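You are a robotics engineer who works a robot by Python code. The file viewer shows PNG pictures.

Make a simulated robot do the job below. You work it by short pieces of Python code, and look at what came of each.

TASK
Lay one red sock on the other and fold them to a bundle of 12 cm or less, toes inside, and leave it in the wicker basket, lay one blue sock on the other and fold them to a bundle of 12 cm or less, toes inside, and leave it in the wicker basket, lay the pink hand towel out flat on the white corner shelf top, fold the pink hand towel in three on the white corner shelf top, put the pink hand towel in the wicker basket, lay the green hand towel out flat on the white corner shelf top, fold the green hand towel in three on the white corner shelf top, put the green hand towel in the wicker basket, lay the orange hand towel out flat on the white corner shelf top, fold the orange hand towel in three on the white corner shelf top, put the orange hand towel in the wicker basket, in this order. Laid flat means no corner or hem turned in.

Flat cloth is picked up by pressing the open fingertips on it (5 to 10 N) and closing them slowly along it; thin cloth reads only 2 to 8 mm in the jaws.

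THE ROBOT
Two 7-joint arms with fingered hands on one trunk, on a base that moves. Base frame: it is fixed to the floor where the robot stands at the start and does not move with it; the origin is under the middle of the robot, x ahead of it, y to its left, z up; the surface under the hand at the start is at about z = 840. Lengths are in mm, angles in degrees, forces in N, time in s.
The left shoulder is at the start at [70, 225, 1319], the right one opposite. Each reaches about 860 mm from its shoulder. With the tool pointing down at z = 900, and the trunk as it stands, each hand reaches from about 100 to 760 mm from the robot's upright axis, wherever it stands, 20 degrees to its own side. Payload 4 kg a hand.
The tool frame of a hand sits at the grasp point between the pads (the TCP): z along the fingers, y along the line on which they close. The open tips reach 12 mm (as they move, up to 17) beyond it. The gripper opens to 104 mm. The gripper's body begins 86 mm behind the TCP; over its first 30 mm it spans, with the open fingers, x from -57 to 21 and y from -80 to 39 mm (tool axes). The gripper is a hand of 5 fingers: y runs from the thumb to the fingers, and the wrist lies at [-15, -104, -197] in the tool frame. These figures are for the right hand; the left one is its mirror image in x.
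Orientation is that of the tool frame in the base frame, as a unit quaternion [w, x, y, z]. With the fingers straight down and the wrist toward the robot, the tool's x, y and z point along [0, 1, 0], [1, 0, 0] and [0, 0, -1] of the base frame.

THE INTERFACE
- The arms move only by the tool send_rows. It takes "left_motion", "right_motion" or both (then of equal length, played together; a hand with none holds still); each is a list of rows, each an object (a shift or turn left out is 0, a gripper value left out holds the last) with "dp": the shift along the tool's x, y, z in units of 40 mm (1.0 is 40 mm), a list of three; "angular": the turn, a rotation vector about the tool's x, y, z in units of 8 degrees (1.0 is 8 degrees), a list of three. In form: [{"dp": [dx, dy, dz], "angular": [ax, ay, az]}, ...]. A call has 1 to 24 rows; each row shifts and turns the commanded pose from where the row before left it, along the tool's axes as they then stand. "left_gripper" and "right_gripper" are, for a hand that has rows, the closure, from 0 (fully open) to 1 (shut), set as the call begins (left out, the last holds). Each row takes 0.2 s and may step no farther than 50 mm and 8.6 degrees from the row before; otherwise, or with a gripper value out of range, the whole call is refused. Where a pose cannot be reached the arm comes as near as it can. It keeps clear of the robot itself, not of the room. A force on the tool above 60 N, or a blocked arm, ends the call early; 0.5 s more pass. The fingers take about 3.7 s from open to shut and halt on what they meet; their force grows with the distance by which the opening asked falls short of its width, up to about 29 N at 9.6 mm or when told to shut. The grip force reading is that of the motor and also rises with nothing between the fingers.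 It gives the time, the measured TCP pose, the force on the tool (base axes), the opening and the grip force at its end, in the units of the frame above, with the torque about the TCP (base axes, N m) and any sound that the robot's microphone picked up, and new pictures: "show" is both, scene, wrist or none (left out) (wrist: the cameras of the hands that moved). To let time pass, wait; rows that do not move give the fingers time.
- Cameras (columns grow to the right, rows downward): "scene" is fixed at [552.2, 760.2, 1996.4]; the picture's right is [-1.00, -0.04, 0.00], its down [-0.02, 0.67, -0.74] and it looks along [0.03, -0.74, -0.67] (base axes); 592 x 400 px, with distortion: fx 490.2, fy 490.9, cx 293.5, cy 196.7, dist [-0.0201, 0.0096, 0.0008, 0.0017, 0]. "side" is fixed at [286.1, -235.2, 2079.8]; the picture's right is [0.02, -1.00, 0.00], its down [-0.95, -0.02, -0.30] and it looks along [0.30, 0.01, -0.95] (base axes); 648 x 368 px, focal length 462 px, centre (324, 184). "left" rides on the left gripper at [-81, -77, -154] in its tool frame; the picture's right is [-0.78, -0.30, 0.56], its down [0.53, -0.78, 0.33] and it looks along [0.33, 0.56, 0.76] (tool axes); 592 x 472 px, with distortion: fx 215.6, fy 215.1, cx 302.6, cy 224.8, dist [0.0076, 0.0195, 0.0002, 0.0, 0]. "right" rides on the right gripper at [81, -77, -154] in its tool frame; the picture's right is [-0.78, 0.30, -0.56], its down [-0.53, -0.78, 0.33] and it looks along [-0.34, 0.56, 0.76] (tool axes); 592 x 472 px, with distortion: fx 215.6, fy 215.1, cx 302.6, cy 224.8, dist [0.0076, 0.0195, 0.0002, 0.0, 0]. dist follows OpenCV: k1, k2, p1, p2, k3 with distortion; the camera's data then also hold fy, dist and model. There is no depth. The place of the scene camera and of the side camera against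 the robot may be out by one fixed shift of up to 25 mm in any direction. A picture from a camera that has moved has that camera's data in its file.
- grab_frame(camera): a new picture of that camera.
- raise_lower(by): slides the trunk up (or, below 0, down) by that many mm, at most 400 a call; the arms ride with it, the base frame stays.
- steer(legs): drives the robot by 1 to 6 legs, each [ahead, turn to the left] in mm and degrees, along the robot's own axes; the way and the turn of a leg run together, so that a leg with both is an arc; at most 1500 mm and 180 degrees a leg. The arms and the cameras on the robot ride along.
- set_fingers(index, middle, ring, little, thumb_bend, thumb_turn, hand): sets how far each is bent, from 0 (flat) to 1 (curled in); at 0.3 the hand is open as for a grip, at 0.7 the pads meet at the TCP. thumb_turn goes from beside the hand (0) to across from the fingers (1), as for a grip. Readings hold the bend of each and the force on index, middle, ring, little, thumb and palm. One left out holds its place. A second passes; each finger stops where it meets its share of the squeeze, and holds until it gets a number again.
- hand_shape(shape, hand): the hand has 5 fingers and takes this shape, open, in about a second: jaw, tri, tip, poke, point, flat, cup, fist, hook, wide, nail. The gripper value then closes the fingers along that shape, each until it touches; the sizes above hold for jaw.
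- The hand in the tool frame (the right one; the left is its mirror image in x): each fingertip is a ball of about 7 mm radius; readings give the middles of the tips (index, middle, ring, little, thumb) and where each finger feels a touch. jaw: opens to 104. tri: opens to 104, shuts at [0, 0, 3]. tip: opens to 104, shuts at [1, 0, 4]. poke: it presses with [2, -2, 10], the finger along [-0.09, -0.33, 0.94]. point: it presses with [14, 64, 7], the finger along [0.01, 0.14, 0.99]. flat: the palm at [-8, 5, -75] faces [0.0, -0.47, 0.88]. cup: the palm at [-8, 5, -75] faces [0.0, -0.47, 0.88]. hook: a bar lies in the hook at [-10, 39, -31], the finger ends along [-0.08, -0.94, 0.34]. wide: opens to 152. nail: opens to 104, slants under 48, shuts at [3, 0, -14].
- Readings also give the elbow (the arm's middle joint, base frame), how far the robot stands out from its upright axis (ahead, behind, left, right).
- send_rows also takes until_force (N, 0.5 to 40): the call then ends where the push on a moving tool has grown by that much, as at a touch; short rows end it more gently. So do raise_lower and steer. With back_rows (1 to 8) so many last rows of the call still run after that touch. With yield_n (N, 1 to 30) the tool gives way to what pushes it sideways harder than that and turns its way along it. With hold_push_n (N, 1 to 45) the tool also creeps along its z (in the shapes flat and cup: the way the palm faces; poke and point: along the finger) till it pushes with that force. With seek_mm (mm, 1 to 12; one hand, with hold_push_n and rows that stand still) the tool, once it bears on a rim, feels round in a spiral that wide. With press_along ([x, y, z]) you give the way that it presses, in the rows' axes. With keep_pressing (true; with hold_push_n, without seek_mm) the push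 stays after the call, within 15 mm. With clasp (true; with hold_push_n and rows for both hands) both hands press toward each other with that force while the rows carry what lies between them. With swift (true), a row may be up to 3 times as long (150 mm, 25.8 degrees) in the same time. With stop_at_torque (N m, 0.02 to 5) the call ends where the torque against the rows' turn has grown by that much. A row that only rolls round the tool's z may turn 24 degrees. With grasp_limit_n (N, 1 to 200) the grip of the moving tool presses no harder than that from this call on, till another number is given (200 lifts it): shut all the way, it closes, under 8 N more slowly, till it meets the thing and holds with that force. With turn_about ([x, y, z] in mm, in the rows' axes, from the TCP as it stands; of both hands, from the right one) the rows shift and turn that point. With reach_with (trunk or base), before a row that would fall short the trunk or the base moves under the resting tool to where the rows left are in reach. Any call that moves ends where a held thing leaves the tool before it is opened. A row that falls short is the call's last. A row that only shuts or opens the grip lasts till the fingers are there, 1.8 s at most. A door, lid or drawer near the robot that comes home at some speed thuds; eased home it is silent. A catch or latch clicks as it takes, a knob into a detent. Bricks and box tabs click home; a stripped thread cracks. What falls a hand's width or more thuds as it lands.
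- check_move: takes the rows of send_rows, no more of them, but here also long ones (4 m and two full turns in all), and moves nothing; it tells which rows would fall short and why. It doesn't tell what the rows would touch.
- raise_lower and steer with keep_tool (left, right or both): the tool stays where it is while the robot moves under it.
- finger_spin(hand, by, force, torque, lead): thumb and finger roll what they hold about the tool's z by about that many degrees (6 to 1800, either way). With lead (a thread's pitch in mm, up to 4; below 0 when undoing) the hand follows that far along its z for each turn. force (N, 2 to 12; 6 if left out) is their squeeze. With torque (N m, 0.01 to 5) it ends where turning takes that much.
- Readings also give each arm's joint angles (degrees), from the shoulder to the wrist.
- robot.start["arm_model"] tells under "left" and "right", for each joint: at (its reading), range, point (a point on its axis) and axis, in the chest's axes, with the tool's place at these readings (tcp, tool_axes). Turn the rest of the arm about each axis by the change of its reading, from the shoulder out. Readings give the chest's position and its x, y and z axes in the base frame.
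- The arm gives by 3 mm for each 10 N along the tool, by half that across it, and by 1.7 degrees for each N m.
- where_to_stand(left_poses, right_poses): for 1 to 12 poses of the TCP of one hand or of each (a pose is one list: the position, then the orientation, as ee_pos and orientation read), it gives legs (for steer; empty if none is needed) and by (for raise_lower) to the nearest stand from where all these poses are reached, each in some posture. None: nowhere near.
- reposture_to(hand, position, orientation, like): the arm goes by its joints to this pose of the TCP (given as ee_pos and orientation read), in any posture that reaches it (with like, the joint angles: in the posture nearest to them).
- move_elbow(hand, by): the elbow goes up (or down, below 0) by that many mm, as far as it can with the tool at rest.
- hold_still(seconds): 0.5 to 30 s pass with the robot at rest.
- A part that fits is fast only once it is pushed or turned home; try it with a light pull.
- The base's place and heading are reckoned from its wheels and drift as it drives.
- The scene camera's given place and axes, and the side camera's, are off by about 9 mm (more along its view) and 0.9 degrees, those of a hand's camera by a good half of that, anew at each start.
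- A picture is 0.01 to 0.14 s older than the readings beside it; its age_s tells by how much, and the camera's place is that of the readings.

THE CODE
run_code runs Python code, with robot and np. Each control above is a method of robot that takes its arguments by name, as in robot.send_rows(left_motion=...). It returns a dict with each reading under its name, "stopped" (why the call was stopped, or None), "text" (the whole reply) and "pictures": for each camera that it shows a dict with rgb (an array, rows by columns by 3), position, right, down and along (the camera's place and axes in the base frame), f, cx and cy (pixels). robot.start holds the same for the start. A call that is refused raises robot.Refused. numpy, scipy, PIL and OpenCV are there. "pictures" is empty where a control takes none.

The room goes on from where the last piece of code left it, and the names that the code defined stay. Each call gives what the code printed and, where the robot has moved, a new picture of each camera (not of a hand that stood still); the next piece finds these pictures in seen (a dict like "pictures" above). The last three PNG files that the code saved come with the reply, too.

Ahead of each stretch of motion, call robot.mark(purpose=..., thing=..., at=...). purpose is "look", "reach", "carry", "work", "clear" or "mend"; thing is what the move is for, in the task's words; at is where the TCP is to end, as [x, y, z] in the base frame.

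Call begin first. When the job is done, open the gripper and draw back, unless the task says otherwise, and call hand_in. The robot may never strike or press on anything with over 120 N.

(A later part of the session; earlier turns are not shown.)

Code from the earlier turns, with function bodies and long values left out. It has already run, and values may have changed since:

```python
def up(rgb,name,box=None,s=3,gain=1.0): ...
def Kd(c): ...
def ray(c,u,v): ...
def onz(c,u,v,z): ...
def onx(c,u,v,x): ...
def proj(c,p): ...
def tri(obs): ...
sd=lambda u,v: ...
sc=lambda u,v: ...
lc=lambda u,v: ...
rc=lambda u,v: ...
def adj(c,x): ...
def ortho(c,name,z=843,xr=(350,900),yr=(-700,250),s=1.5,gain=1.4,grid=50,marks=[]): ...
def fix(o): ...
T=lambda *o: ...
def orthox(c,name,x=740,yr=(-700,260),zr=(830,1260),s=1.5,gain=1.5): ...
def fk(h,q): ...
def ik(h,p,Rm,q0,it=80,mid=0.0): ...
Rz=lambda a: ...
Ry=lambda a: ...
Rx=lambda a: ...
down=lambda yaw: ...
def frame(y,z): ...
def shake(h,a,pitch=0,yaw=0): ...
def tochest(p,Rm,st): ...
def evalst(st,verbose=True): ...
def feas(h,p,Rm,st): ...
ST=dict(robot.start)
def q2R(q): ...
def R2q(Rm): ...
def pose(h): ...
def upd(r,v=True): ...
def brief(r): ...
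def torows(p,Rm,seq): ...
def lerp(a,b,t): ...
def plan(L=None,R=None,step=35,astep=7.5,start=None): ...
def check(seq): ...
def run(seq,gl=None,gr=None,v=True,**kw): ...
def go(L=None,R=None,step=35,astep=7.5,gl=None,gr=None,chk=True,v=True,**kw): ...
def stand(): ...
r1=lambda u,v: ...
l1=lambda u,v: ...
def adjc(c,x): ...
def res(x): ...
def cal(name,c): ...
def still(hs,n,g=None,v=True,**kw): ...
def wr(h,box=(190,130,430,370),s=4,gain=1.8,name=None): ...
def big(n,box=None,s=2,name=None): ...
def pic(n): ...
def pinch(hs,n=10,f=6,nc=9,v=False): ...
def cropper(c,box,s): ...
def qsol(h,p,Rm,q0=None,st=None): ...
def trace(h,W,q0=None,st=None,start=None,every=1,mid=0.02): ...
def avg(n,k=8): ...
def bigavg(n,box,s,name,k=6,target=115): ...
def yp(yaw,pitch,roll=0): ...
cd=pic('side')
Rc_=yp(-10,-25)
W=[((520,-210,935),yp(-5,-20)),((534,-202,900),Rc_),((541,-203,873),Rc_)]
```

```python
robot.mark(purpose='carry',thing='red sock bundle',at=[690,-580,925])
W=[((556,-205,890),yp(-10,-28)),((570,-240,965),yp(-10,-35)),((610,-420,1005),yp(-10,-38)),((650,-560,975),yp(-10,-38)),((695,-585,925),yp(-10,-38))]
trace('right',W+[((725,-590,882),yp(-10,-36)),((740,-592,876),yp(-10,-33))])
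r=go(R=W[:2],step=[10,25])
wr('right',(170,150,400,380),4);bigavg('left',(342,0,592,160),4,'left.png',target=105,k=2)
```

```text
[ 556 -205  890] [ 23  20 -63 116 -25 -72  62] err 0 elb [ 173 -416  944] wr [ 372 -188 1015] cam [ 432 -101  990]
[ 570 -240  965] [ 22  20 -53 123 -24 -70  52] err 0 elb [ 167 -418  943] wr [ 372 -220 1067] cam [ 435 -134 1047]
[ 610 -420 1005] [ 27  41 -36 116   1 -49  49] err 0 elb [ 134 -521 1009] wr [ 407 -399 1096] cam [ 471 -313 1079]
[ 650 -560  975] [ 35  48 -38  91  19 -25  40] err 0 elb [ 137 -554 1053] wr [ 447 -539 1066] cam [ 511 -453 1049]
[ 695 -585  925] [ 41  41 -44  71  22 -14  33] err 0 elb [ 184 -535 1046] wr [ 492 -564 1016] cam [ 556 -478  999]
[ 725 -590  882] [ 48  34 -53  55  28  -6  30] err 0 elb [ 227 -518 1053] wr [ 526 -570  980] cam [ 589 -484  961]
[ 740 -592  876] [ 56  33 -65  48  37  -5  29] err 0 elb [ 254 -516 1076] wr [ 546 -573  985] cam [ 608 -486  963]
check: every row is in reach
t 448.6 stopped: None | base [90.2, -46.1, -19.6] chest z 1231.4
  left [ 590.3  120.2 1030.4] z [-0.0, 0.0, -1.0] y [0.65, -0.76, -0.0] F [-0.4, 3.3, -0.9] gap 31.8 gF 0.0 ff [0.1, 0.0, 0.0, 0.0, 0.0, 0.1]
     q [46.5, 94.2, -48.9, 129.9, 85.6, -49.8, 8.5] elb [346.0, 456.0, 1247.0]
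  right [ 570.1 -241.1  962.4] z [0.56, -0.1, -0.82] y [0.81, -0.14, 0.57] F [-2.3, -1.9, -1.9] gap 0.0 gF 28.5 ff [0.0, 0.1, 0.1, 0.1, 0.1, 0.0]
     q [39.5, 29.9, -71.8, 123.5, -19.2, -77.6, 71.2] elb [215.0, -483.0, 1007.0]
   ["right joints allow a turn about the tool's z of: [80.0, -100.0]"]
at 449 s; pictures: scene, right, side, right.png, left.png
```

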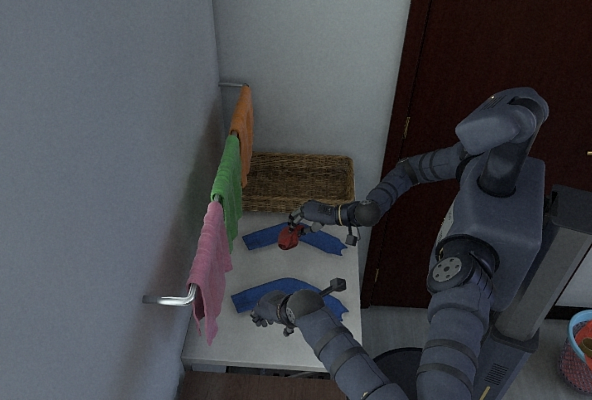

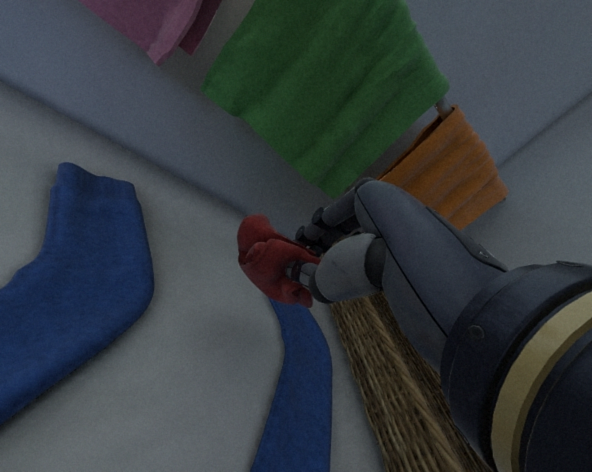

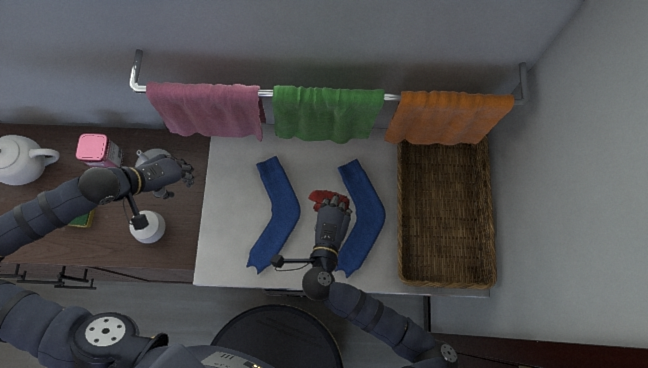

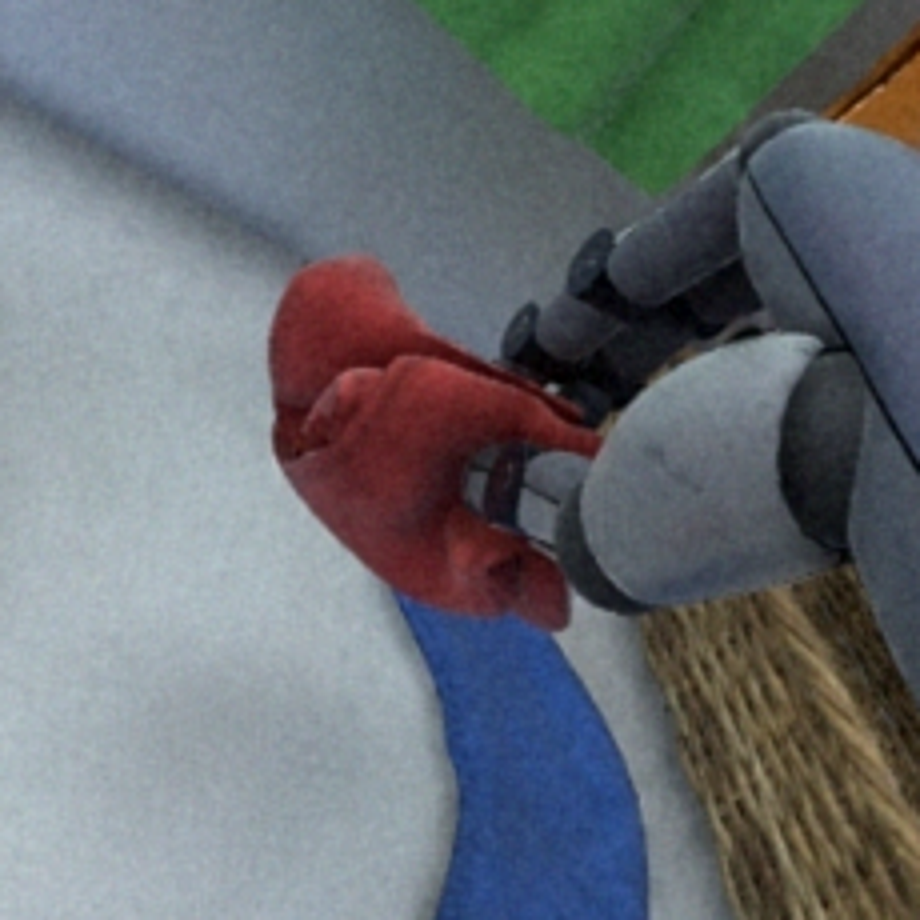

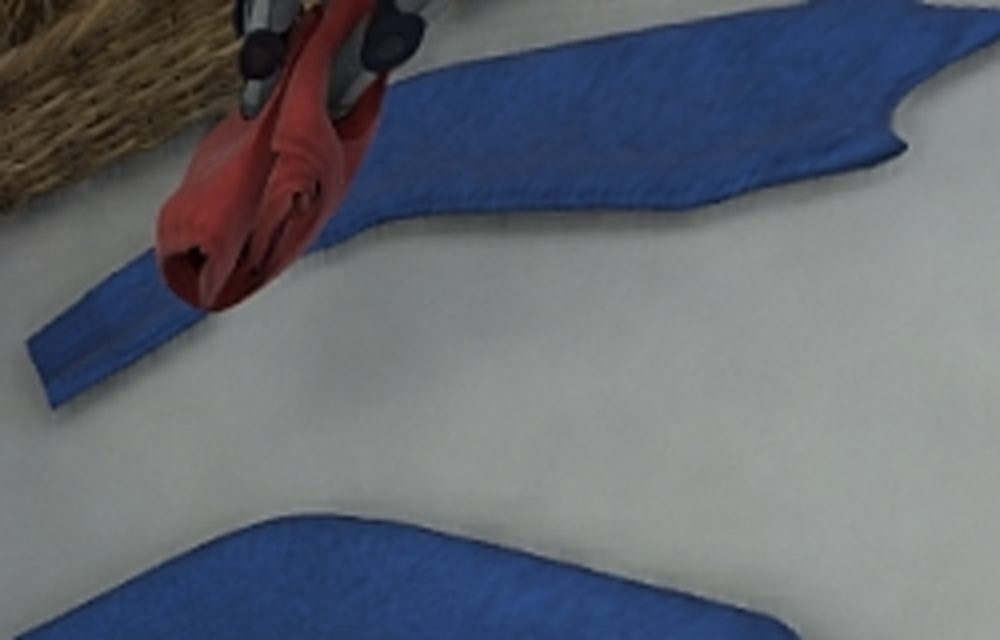

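```python
robot.mark(purpose='carry',thing='red sock bundle',at=[738,-592,873])
W=[((605,-400,1005),yp(-10,-38)),((650,-550,975),yp(-10,-40)),((705,-585,925),yp(-10,-43)),((742,-591,905),yp(-10,-43)),((742,-592,888),yp(-10,-40)),((738,-592,874),yp(-10,-37))]
trace('right',W)
r=go(R=W,step=[35,35,22,14,8,7])
wr('right',(170,150,400,380),4);bigavg('scene',(225,135,315,225),10,'scene.png',k=2);bigavg('side',(405,130,505,200),10,'side.png',k=2)
```

```text
[ 605 -400 1005] [ 37  47 -52 118  -4 -53  64] err 0 elb [ 146 -550 1051] wr [ 402 -379 1096] cam [ 466 -293 1079]
[ 650 -550  975] [ 38  51 -47  92   5 -23  57] err 0 elb [ 135 -564 1068] wr [ 444 -529 1059] cam [ 508 -443 1043]
[ 705 -585  925] [ 40  38 -44  68   2  -8  51] err 0 elb [ 189 -526 1038] wr [ 495 -563  998] cam [ 560 -477  985]
[ 742 -591  905] [ 46  31 -46  52   4  -1  48] err 0 elb [ 235 -504 1042] wr [ 532 -569  978] cam [ 597 -483  965]
[ 742 -592  888] [ 49  31 -52  49   8  -1  47] err 0 elb [ 242 -506 1050] wr [ 536 -571  972] cam [ 600 -485  956]
[ 738 -592  874] [ 51  32 -58  48  13  -2  47] err 0 elb [ 245 -510 1058] wr [ 537 -572  969] cam [ 600 -485  951]
check: every row is in reach
t 454.5 stopped: None | base [90.2, -46.1, -19.6] chest z 1231.0
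  left [ 590.1  120.6 1030.3] z [-0.0, 0.0, -1.0] y [0.65, -0.76, -0.0] F [-0.5, 3.3, 0.9] gap 31.8 gF 0.1 ff [0.0, 0.1, 0.1, 0.1, 0.0, 0.0]
     q [46.6, 94.2, -48.9, 129.9, 85.7, -49.8, 8.5] elb [346.0, 456.0, 1247.0]
  right [ 737.2 -592.3  874.6] z [0.6, -0.11, -0.79] y [0.78, -0.14, 0.61] F [-1.7, -1.9, 2.1] gap 0.0 gF 29.3 ff [0.0, 0.0, 0.0, 0.0, 0.0, 0.1]
     q [51.1, 32.7, -58.6, 48.6, -14.0, -1.3, 75.0] elb [245.0, -510.0, 1059.0]
   ["right joints allow a turn about the tool's z of: [110.0, -40.0]"]
at 455 s; pictures: scene, right, side, right.png, scene.png, side.png
```

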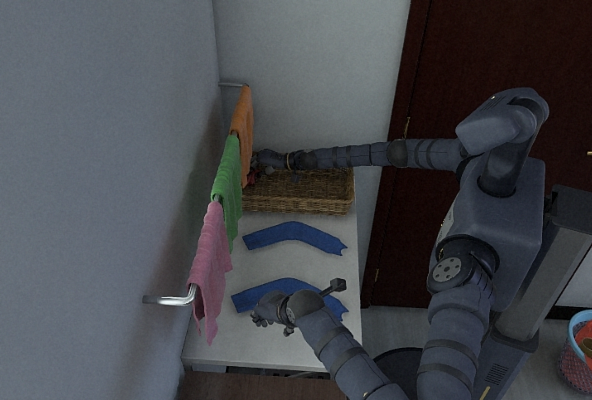

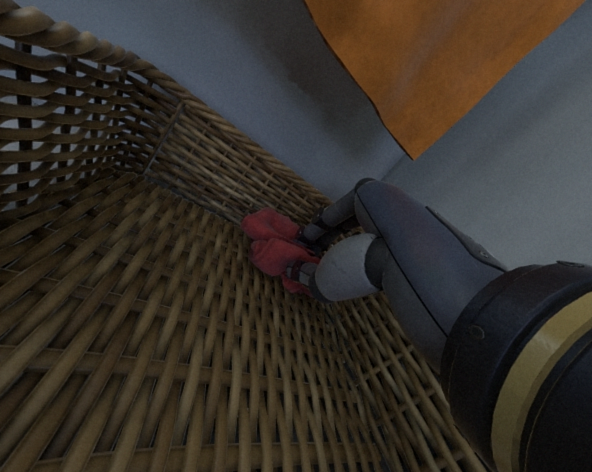

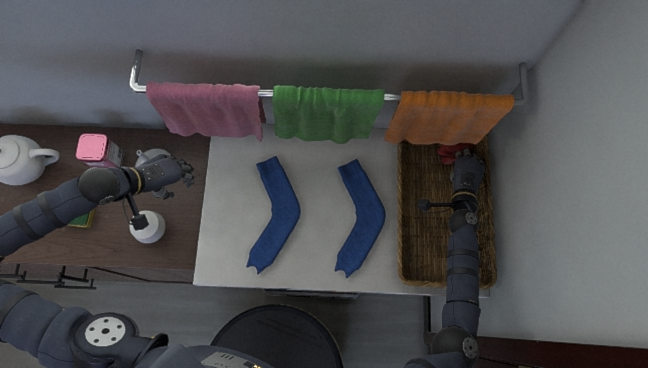

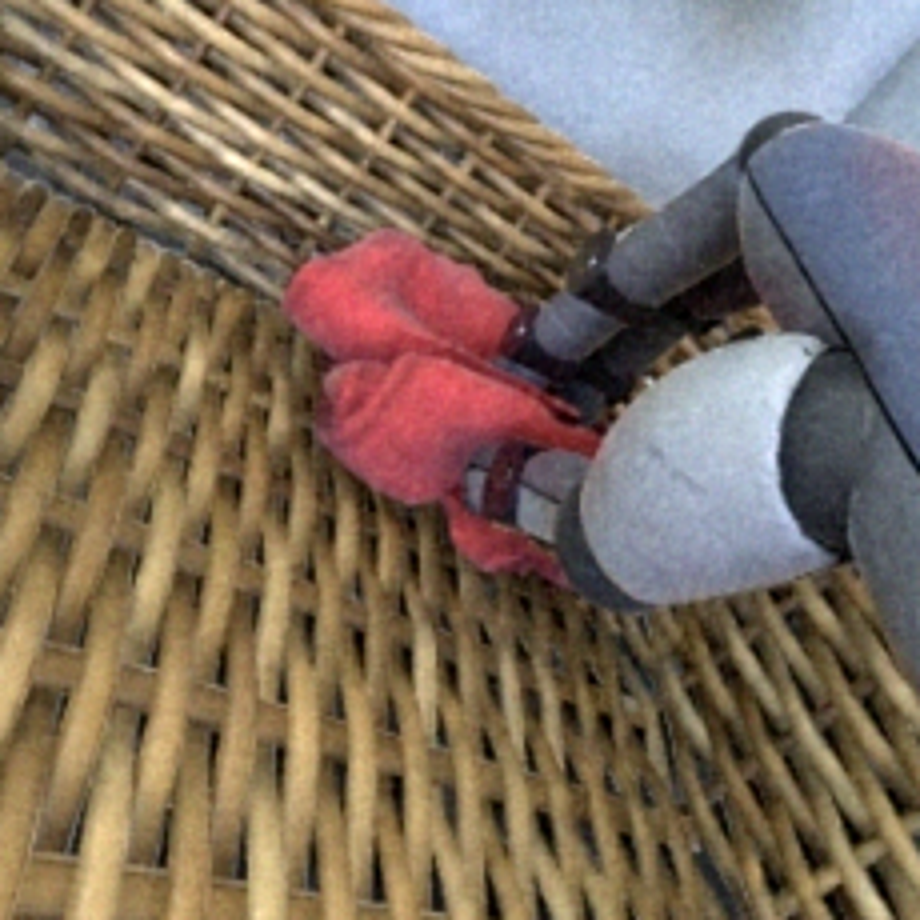

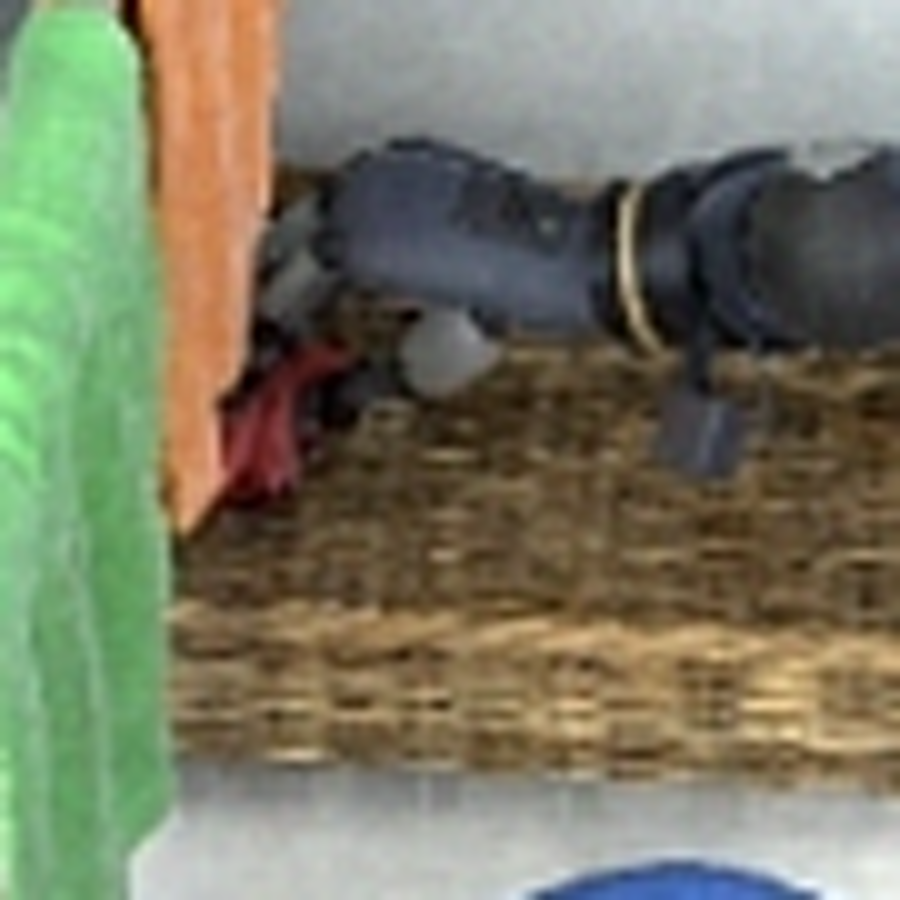

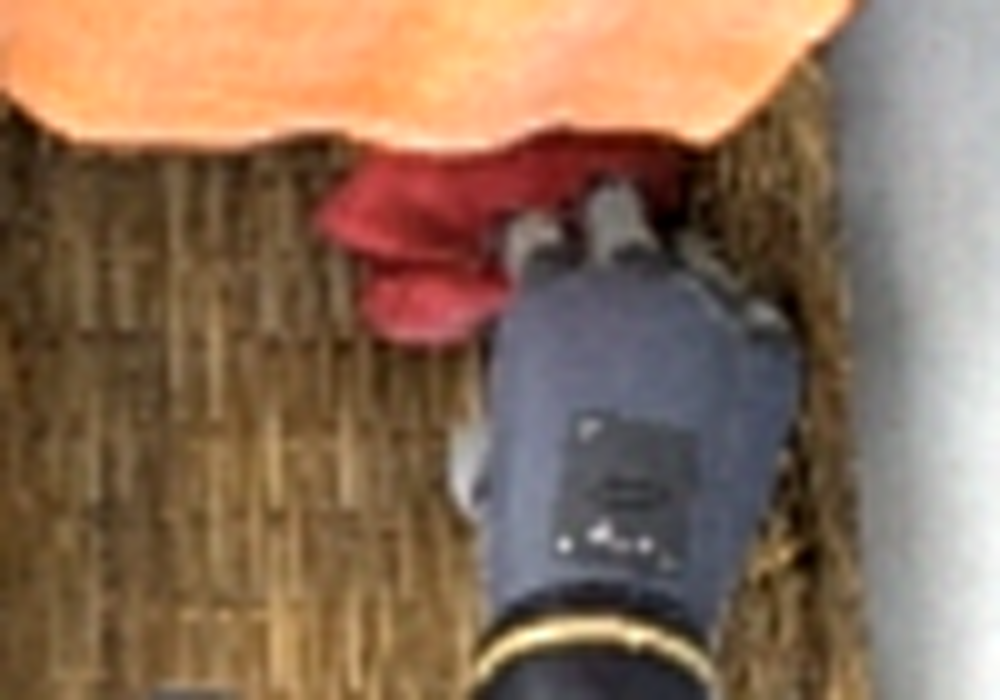

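```python
robot.mark(purpose='clear',thing='red sock bundle',at=[570,-520,975])
r=go(R=[((734,-592,876),yp(-10,-33))],step=1.5,astep=1.3,gr=.74,v=False)
W=[((705,-588,880),yp(-10,-29)),((675,-580,900),yp(-10,-24)),((625,-560,945),yp(-10,-15)),((570,-520,980),yp(-8,-5))]
trace('right',W)
r=go(R=W,step=[7,14,25,30])
cd=pic('side');cr=pic('right');cs=pic('scene');cd['rgb']=avg('side',6).astype(np.uint8)
ortho(cd,'o1.png',z=875,xr=(640,820),yr=(-680,-480),s=5,gain=2.2,grid=20)
bigavg('right',(230,130,400,300),6,'right.png',k=3);bigavg('scene',(225,135,315,225),10,'scene.png',k=3)
```

```text
check: every row is in reach
[ 705 -588  880] [ 62  42 -82  61  13 -10  67] err 0 elb [ 228 -552 1110] wr [ 519 -570 1002] cam [ 579 -484  977]
[ 675 -580  900] [ 63  48 -81  72  32 -19  50] err 0 elb [ 202 -571 1128] wr [ 500 -564 1038] cam [ 558 -477 1009]
[ 625 -560  945] [ 63  55 -73  87  48 -38  36] err 0 elb [ 167 -588 1144] wr [ 473 -548 1108] cam [ 527 -460 1074]
[ 570 -520  980] [ 63  59 -65 100  56 -56  32] err 0 elb [ 147 -596 1153] wr [ 448 -518 1167] cam [ 492 -427 1127]
check: every row is in reach
t 460.0 stopped: None | base [90.2, -46.1, -19.6] chest z 1231.4
  left [ 590.6  120.  1030.1] z [-0.0, 0.0, -1.0] y [0.65, -0.76, -0.0] F [0.0, 0.5, -0.2] gap 31.8 gF 0.0 ff [0.2, 0.0, 0.0, 0.0, 0.1, 0.1]
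     q [46.5, 94.1, -48.9, 129.9, 85.6, -49.8, 8.5] elb [346.0, 456.0, 1247.0]
  right [ 570.8 -520.   980.2] z [0.08, -0.01, -1.0] y [0.99, -0.14, 0.08] F [0.2, -0.8, -1.8] gap 28.2 gF 0.1 ff [0.0, 0.0, 0.0, 0.0, 0.0, 0.1]
     q [104.8, 58.4, -121.1, 100.0, 63.9, -36.0, 46.7] elb [165.0, -596.0, 1269.0]
   ["right joints allow a turn about the tool's z of: [160.0, -10.0]"]
at 460 s; pictures: scene, right, side, o1.png, right.png, scene.png
```

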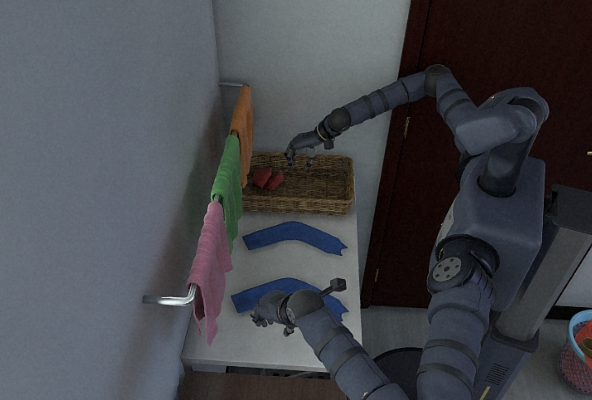

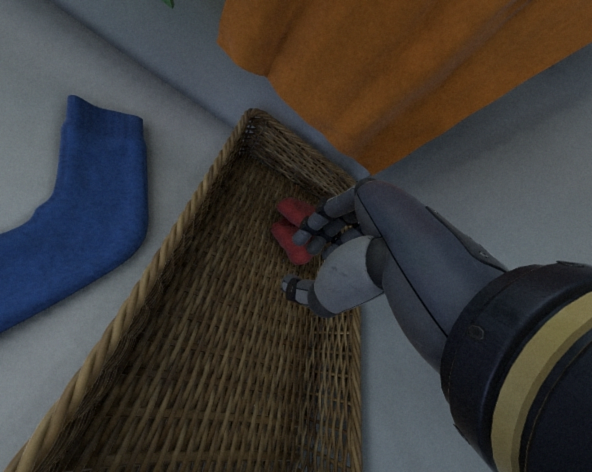

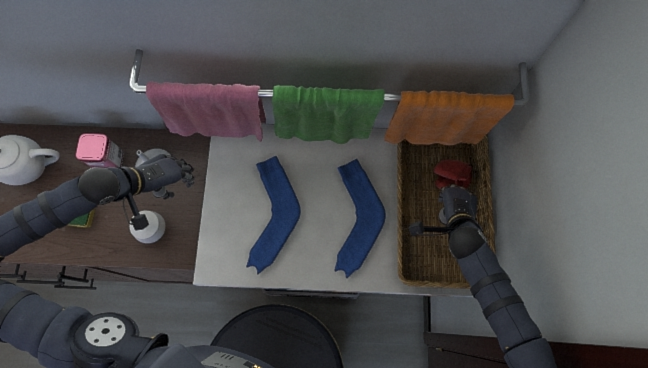

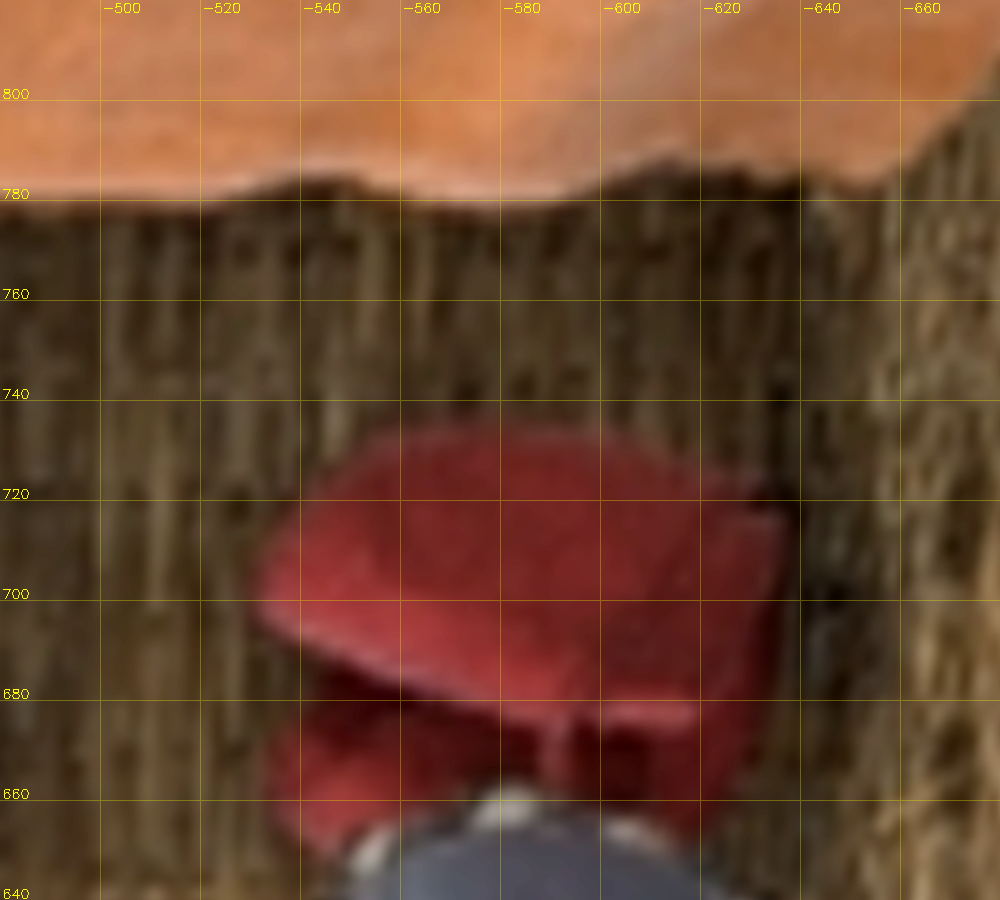

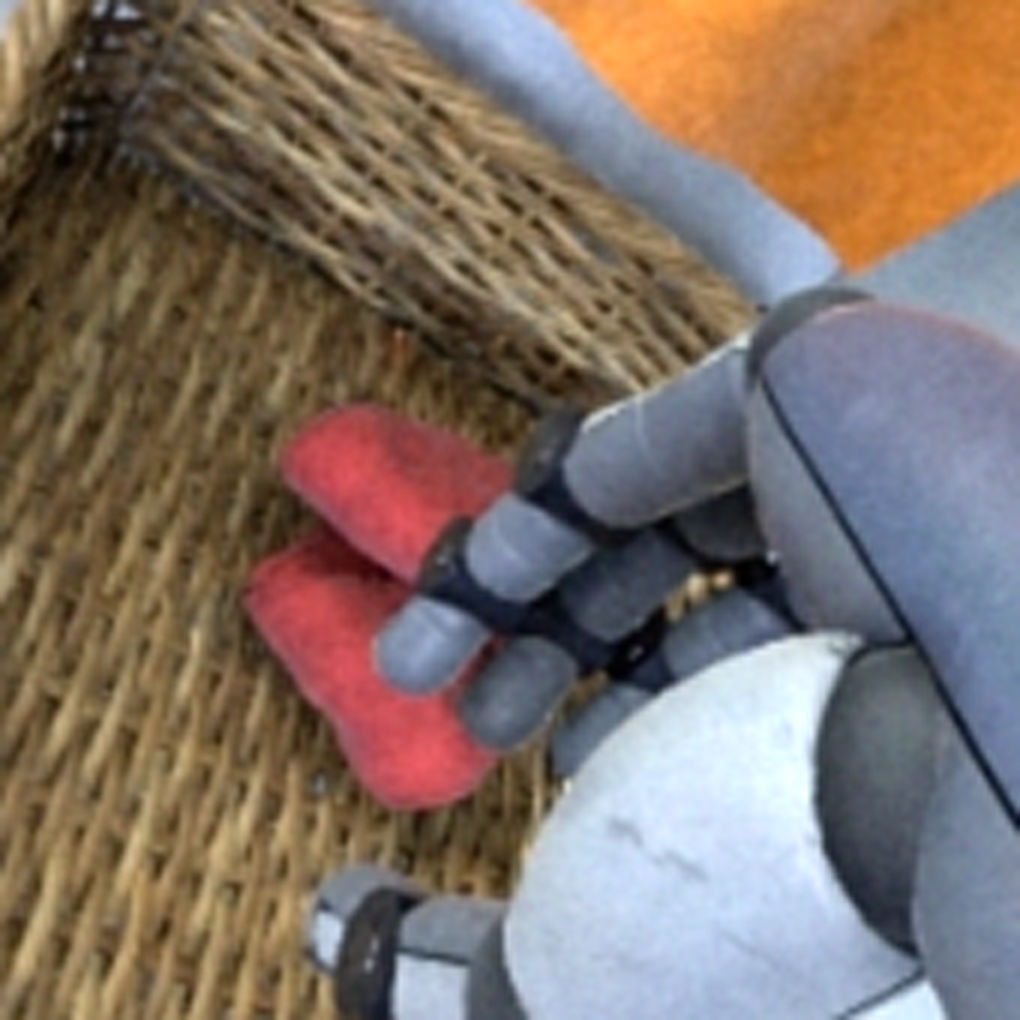

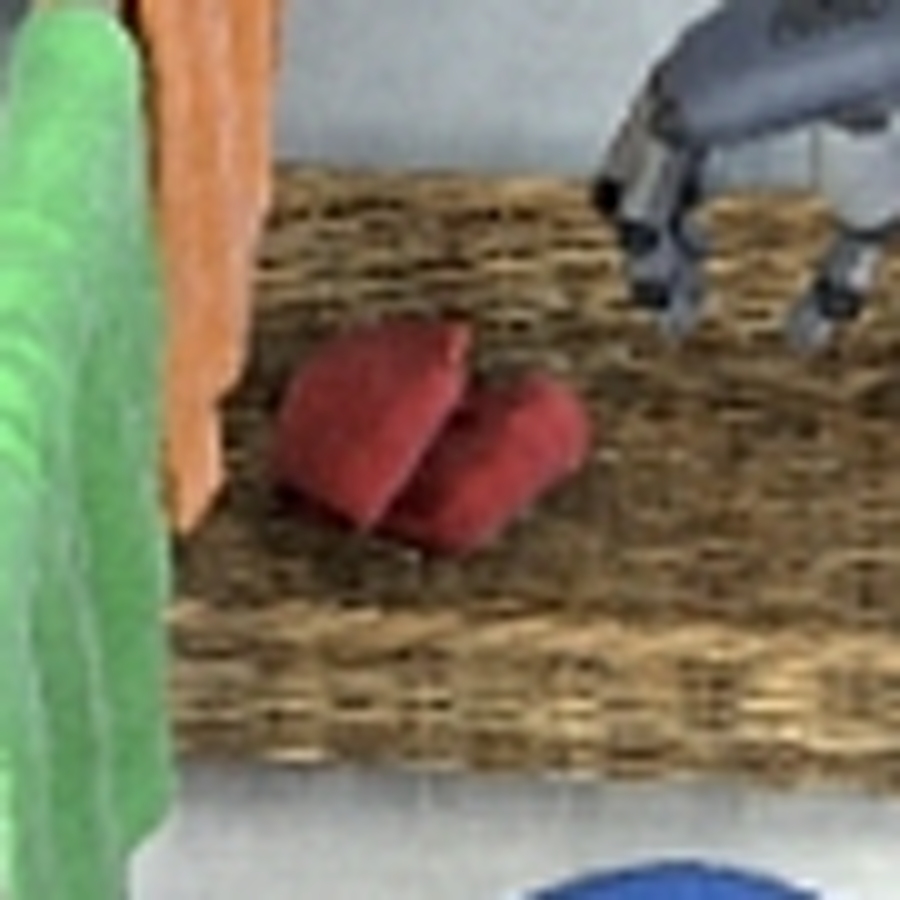

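```python
robot.mark(purpose='work',thing='red sock bundle',at=[690,-578,866])
Rp=yp(-14,-27)
W=[((560,-555,925),yp(-12,-15)),((575,-570,880),Rp),((595,-572,867),Rp),((690,-578,866),Rp)]
trace('right',W)
r=go(R=W,step=[25,20,14,9],gr=.88)
bigavg('right',(170,150,400,380),4,'right.png',k=2);bigavg('scene',(225,135,315,225),10,'scene.png',k=2);bigavg('side',(405,130,505,200),10,'side.png',k=2)
```

```text
[ 560 -555  925] [ 66  66 -85 100  35 -34  55] err 0 elb [ 116 -604 1171] wr [ 409 -538 1088] cam [ 465 -452 1054]
[ 575 -570  880] [ 38  60 -60  94   4 -26  70] err 0 elb [  99 -582 1096] wr [ 395 -541 1008] cam [ 460 -458  982]
[ 595 -572  867] [ 35  54 -54  89   8 -25  61] err 0 elb [ 114 -568 1071] wr [ 415 -543  995] cam [ 480 -460  969]
[ 690 -578  866] [ 48  40 -59  66  20 -21  46] err 0 elb [ 206 -536 1062] wr [ 510 -549  994] cam [ 575 -466  968]
check: every row is in reach
t 464.1 stopped: None | base [90.2, -46.1, -19.6] chest z 1229.5
  left [ 590.7  120.4 1030.1] z [-0.0, 0.0, -1.0] y [0.65, -0.76, -0.0] F [-0.1, 0.3, 0.1] gap 31.8 gF 0.2 ff [0.0, 0.1, 0.0, 0.0, 0.0, 0.1]
     q [46.7, 94.2, -48.7, 129.9, 85.9, -50.1, 8.5] elb [346.0, 456.0, 1245.0]
  right [ 689.8 -577.5  867. ] z [0.44, -0.11, -0.89] y [0.86, -0.22, 0.45] F [-1.8, -3.0, -1.7] gap 12.2 gF 0.1 ff [0.0, 0.0, 0.0, 0.0, 0.1, 0.0]
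     q [69.6, 43.7, -99.3, 67.2, -4.3, -18.5, 98.6] elb [233.0, -559.0, 1139.0]
   ["right joints allow a turn about the tool's z of: [120.0, -70.0]"]
at 464 s; pictures: scene, right, side, right.png, scene.png, side.png
```

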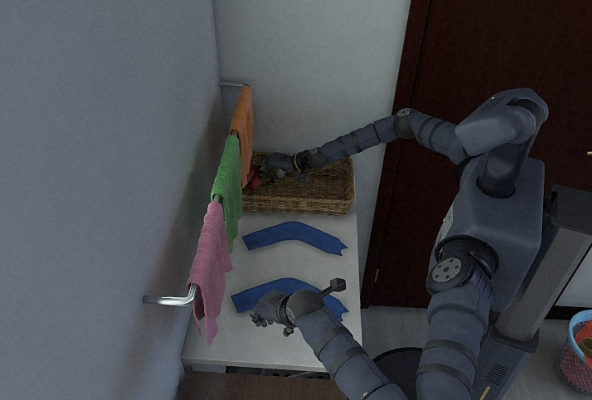

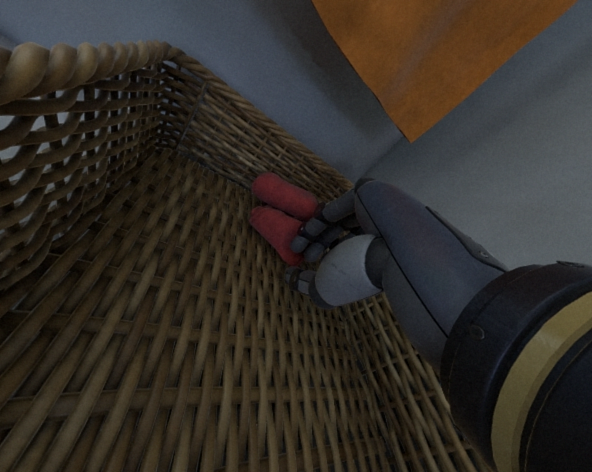

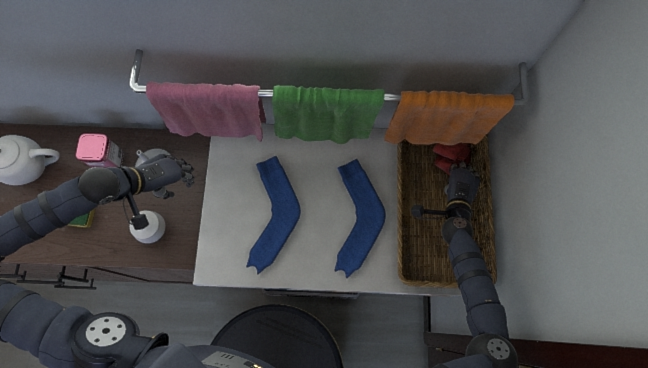

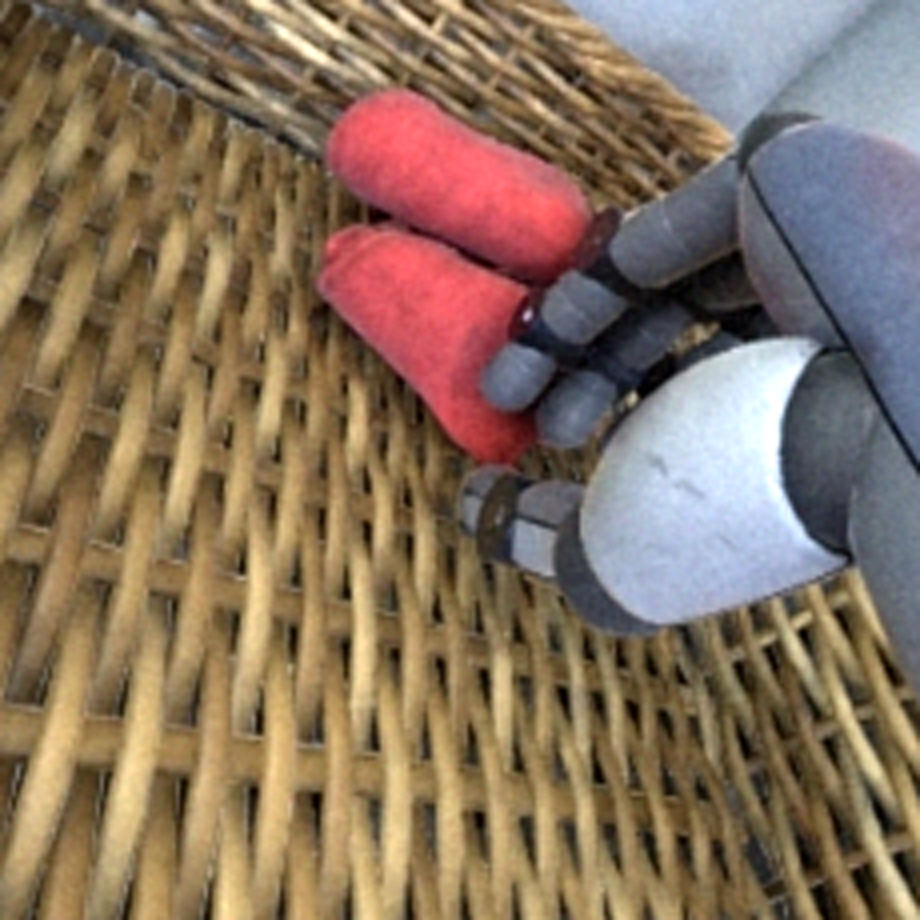

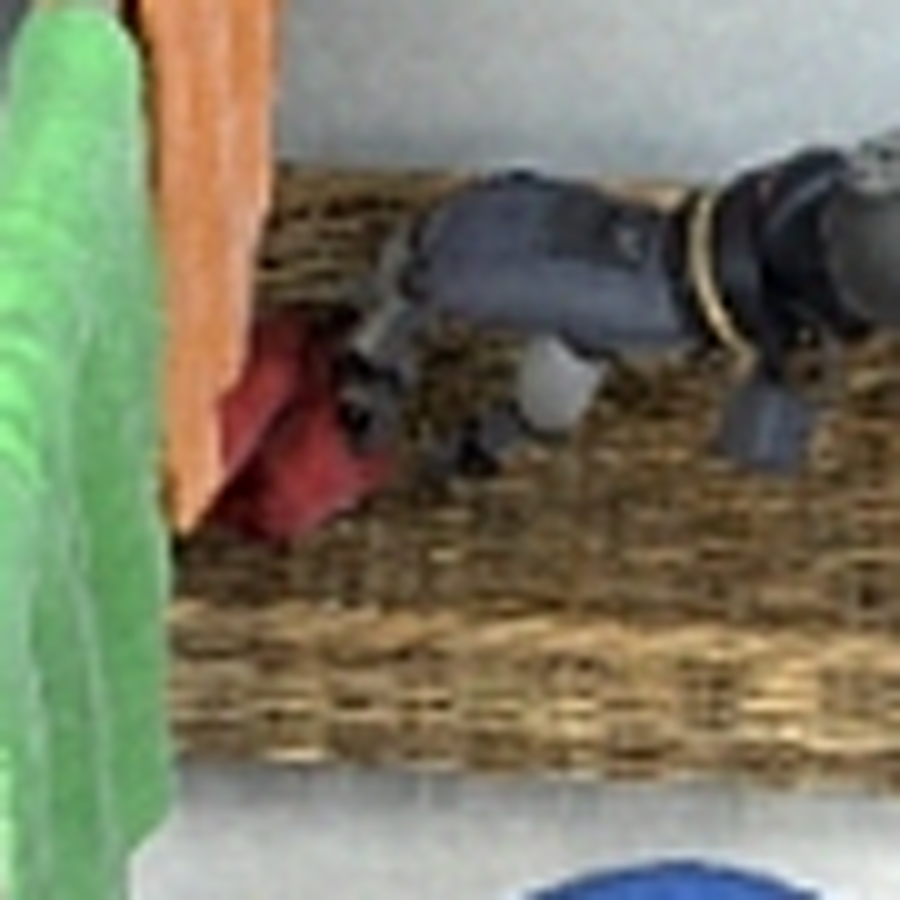

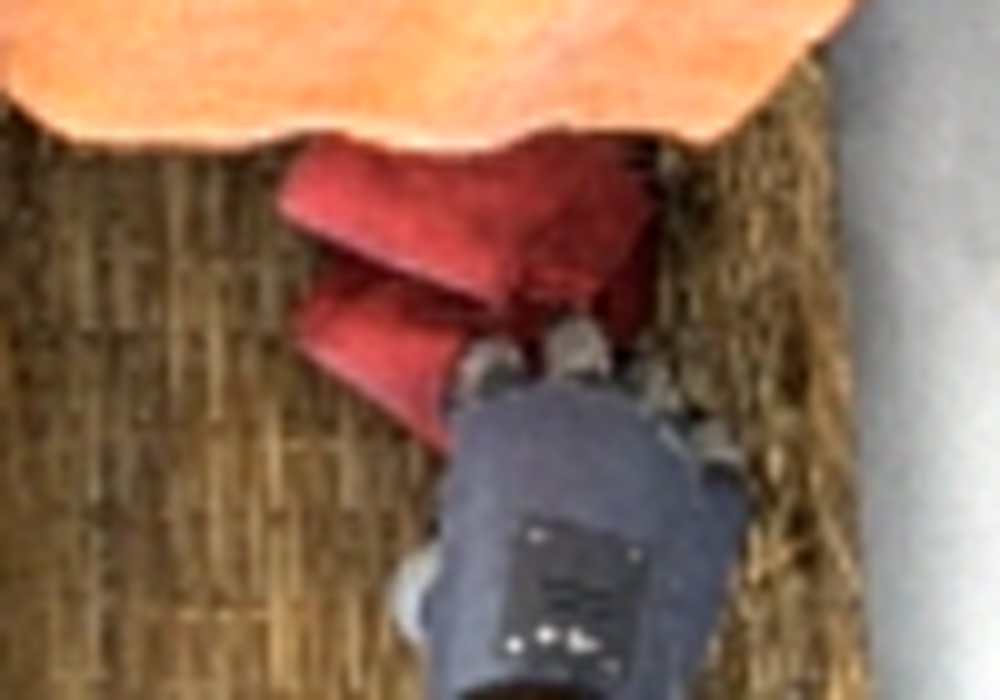

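```python
r=go(R=[((699,-579,866),Rp)],step=5,v=False)
robot.mark(purpose='clear',thing='red sock bundle',at=[530,-400,1000])
W=[((672,-575,870),Rp),((640,-560,910),yp(-12,-20)),((590,-500,975),yp(0,-8)),((540,-400,1000),yp(30,0))]
trace('right',W)
r=go(R=W,step=[10,20,30,35],gr=.67)
cd=pic('side');cr=pic('right');cs=pic('scene');cd['rgb']=avg('side',6).astype(np.uint8)
ortho(cd,'o1.png',z=875,xr=(640,820),yr=(-680,-480),s=5,gain=2.2,grid=20)
ortho(cd,'o2.png',z=845,xr=(380,790),yr=(-420,10),s=2.3,gain=1.5,grid=50);bigavg('scene',(225,135,315,225),10,'scene.png',k=3)
```

```text
check: every row is in reach
[ 672 -575  870] [ 57  46 -79  72   7 -21  73] err 0 elb [ 199 -563 1103] wr [ 492 -546  998] cam [ 557 -463  972]
[ 640 -560  910] [ 60  53 -76  84  32 -30  50] err 0 elb [ 174 -581 1127] wr [ 475 -540 1060] cam [ 535 -455 1028]
[ 590 -500  975] [ 65  58 -70  98  60 -49  25] err 0 elb [ 159 -594 1156] wr [ 460 -515 1156] cam [ 492 -419 1117]
[ 540 -400 1000] [ 66  54 -65 105  80 -62  -3] err 0 elb [ 175 -589 1155] wr [ 457 -465 1197] cam [ 433 -368 1154]
check: every row is in reach
t 468.5 stopped: None | base [90.2, -46.1, -19.6] chest z 1230.8
  left [ 590.3  120.4 1030.2] z [-0.0, 0.0, -1.0] y [0.65, -0.76, -0.0] F [1.3, 1.8, 0.9] gap 31.8 gF 0.0 ff [0.0, 0.0, 0.1, 0.0, 0.0, 0.0]
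     q [46.6, 94.1, -48.9, 129.9, 85.7, -49.9, 8.5] elb [346.0, 456.0, 1247.0]
  right [ 540.7 -399.7 1000.4] z [0.0, 0.0, -1.0] y [0.87, 0.5, 0.0] F [-3.2, -1.9, 0.2] gap 35.0 gF 0.0 ff [0.0, 0.0, 0.0, 0.1, 0.0, 0.0]
     q [107.1, 54.4, -118.3, 105.5, 97.6, -36.6, -2.6] elb [185.0, -589.0, 1282.0]
   ["right joints allow a turn about the tool's z of: [170.0, -170.0]"]
at 468 s; pictures: scene, right, side, o1.png, o2.png, scene.png
```

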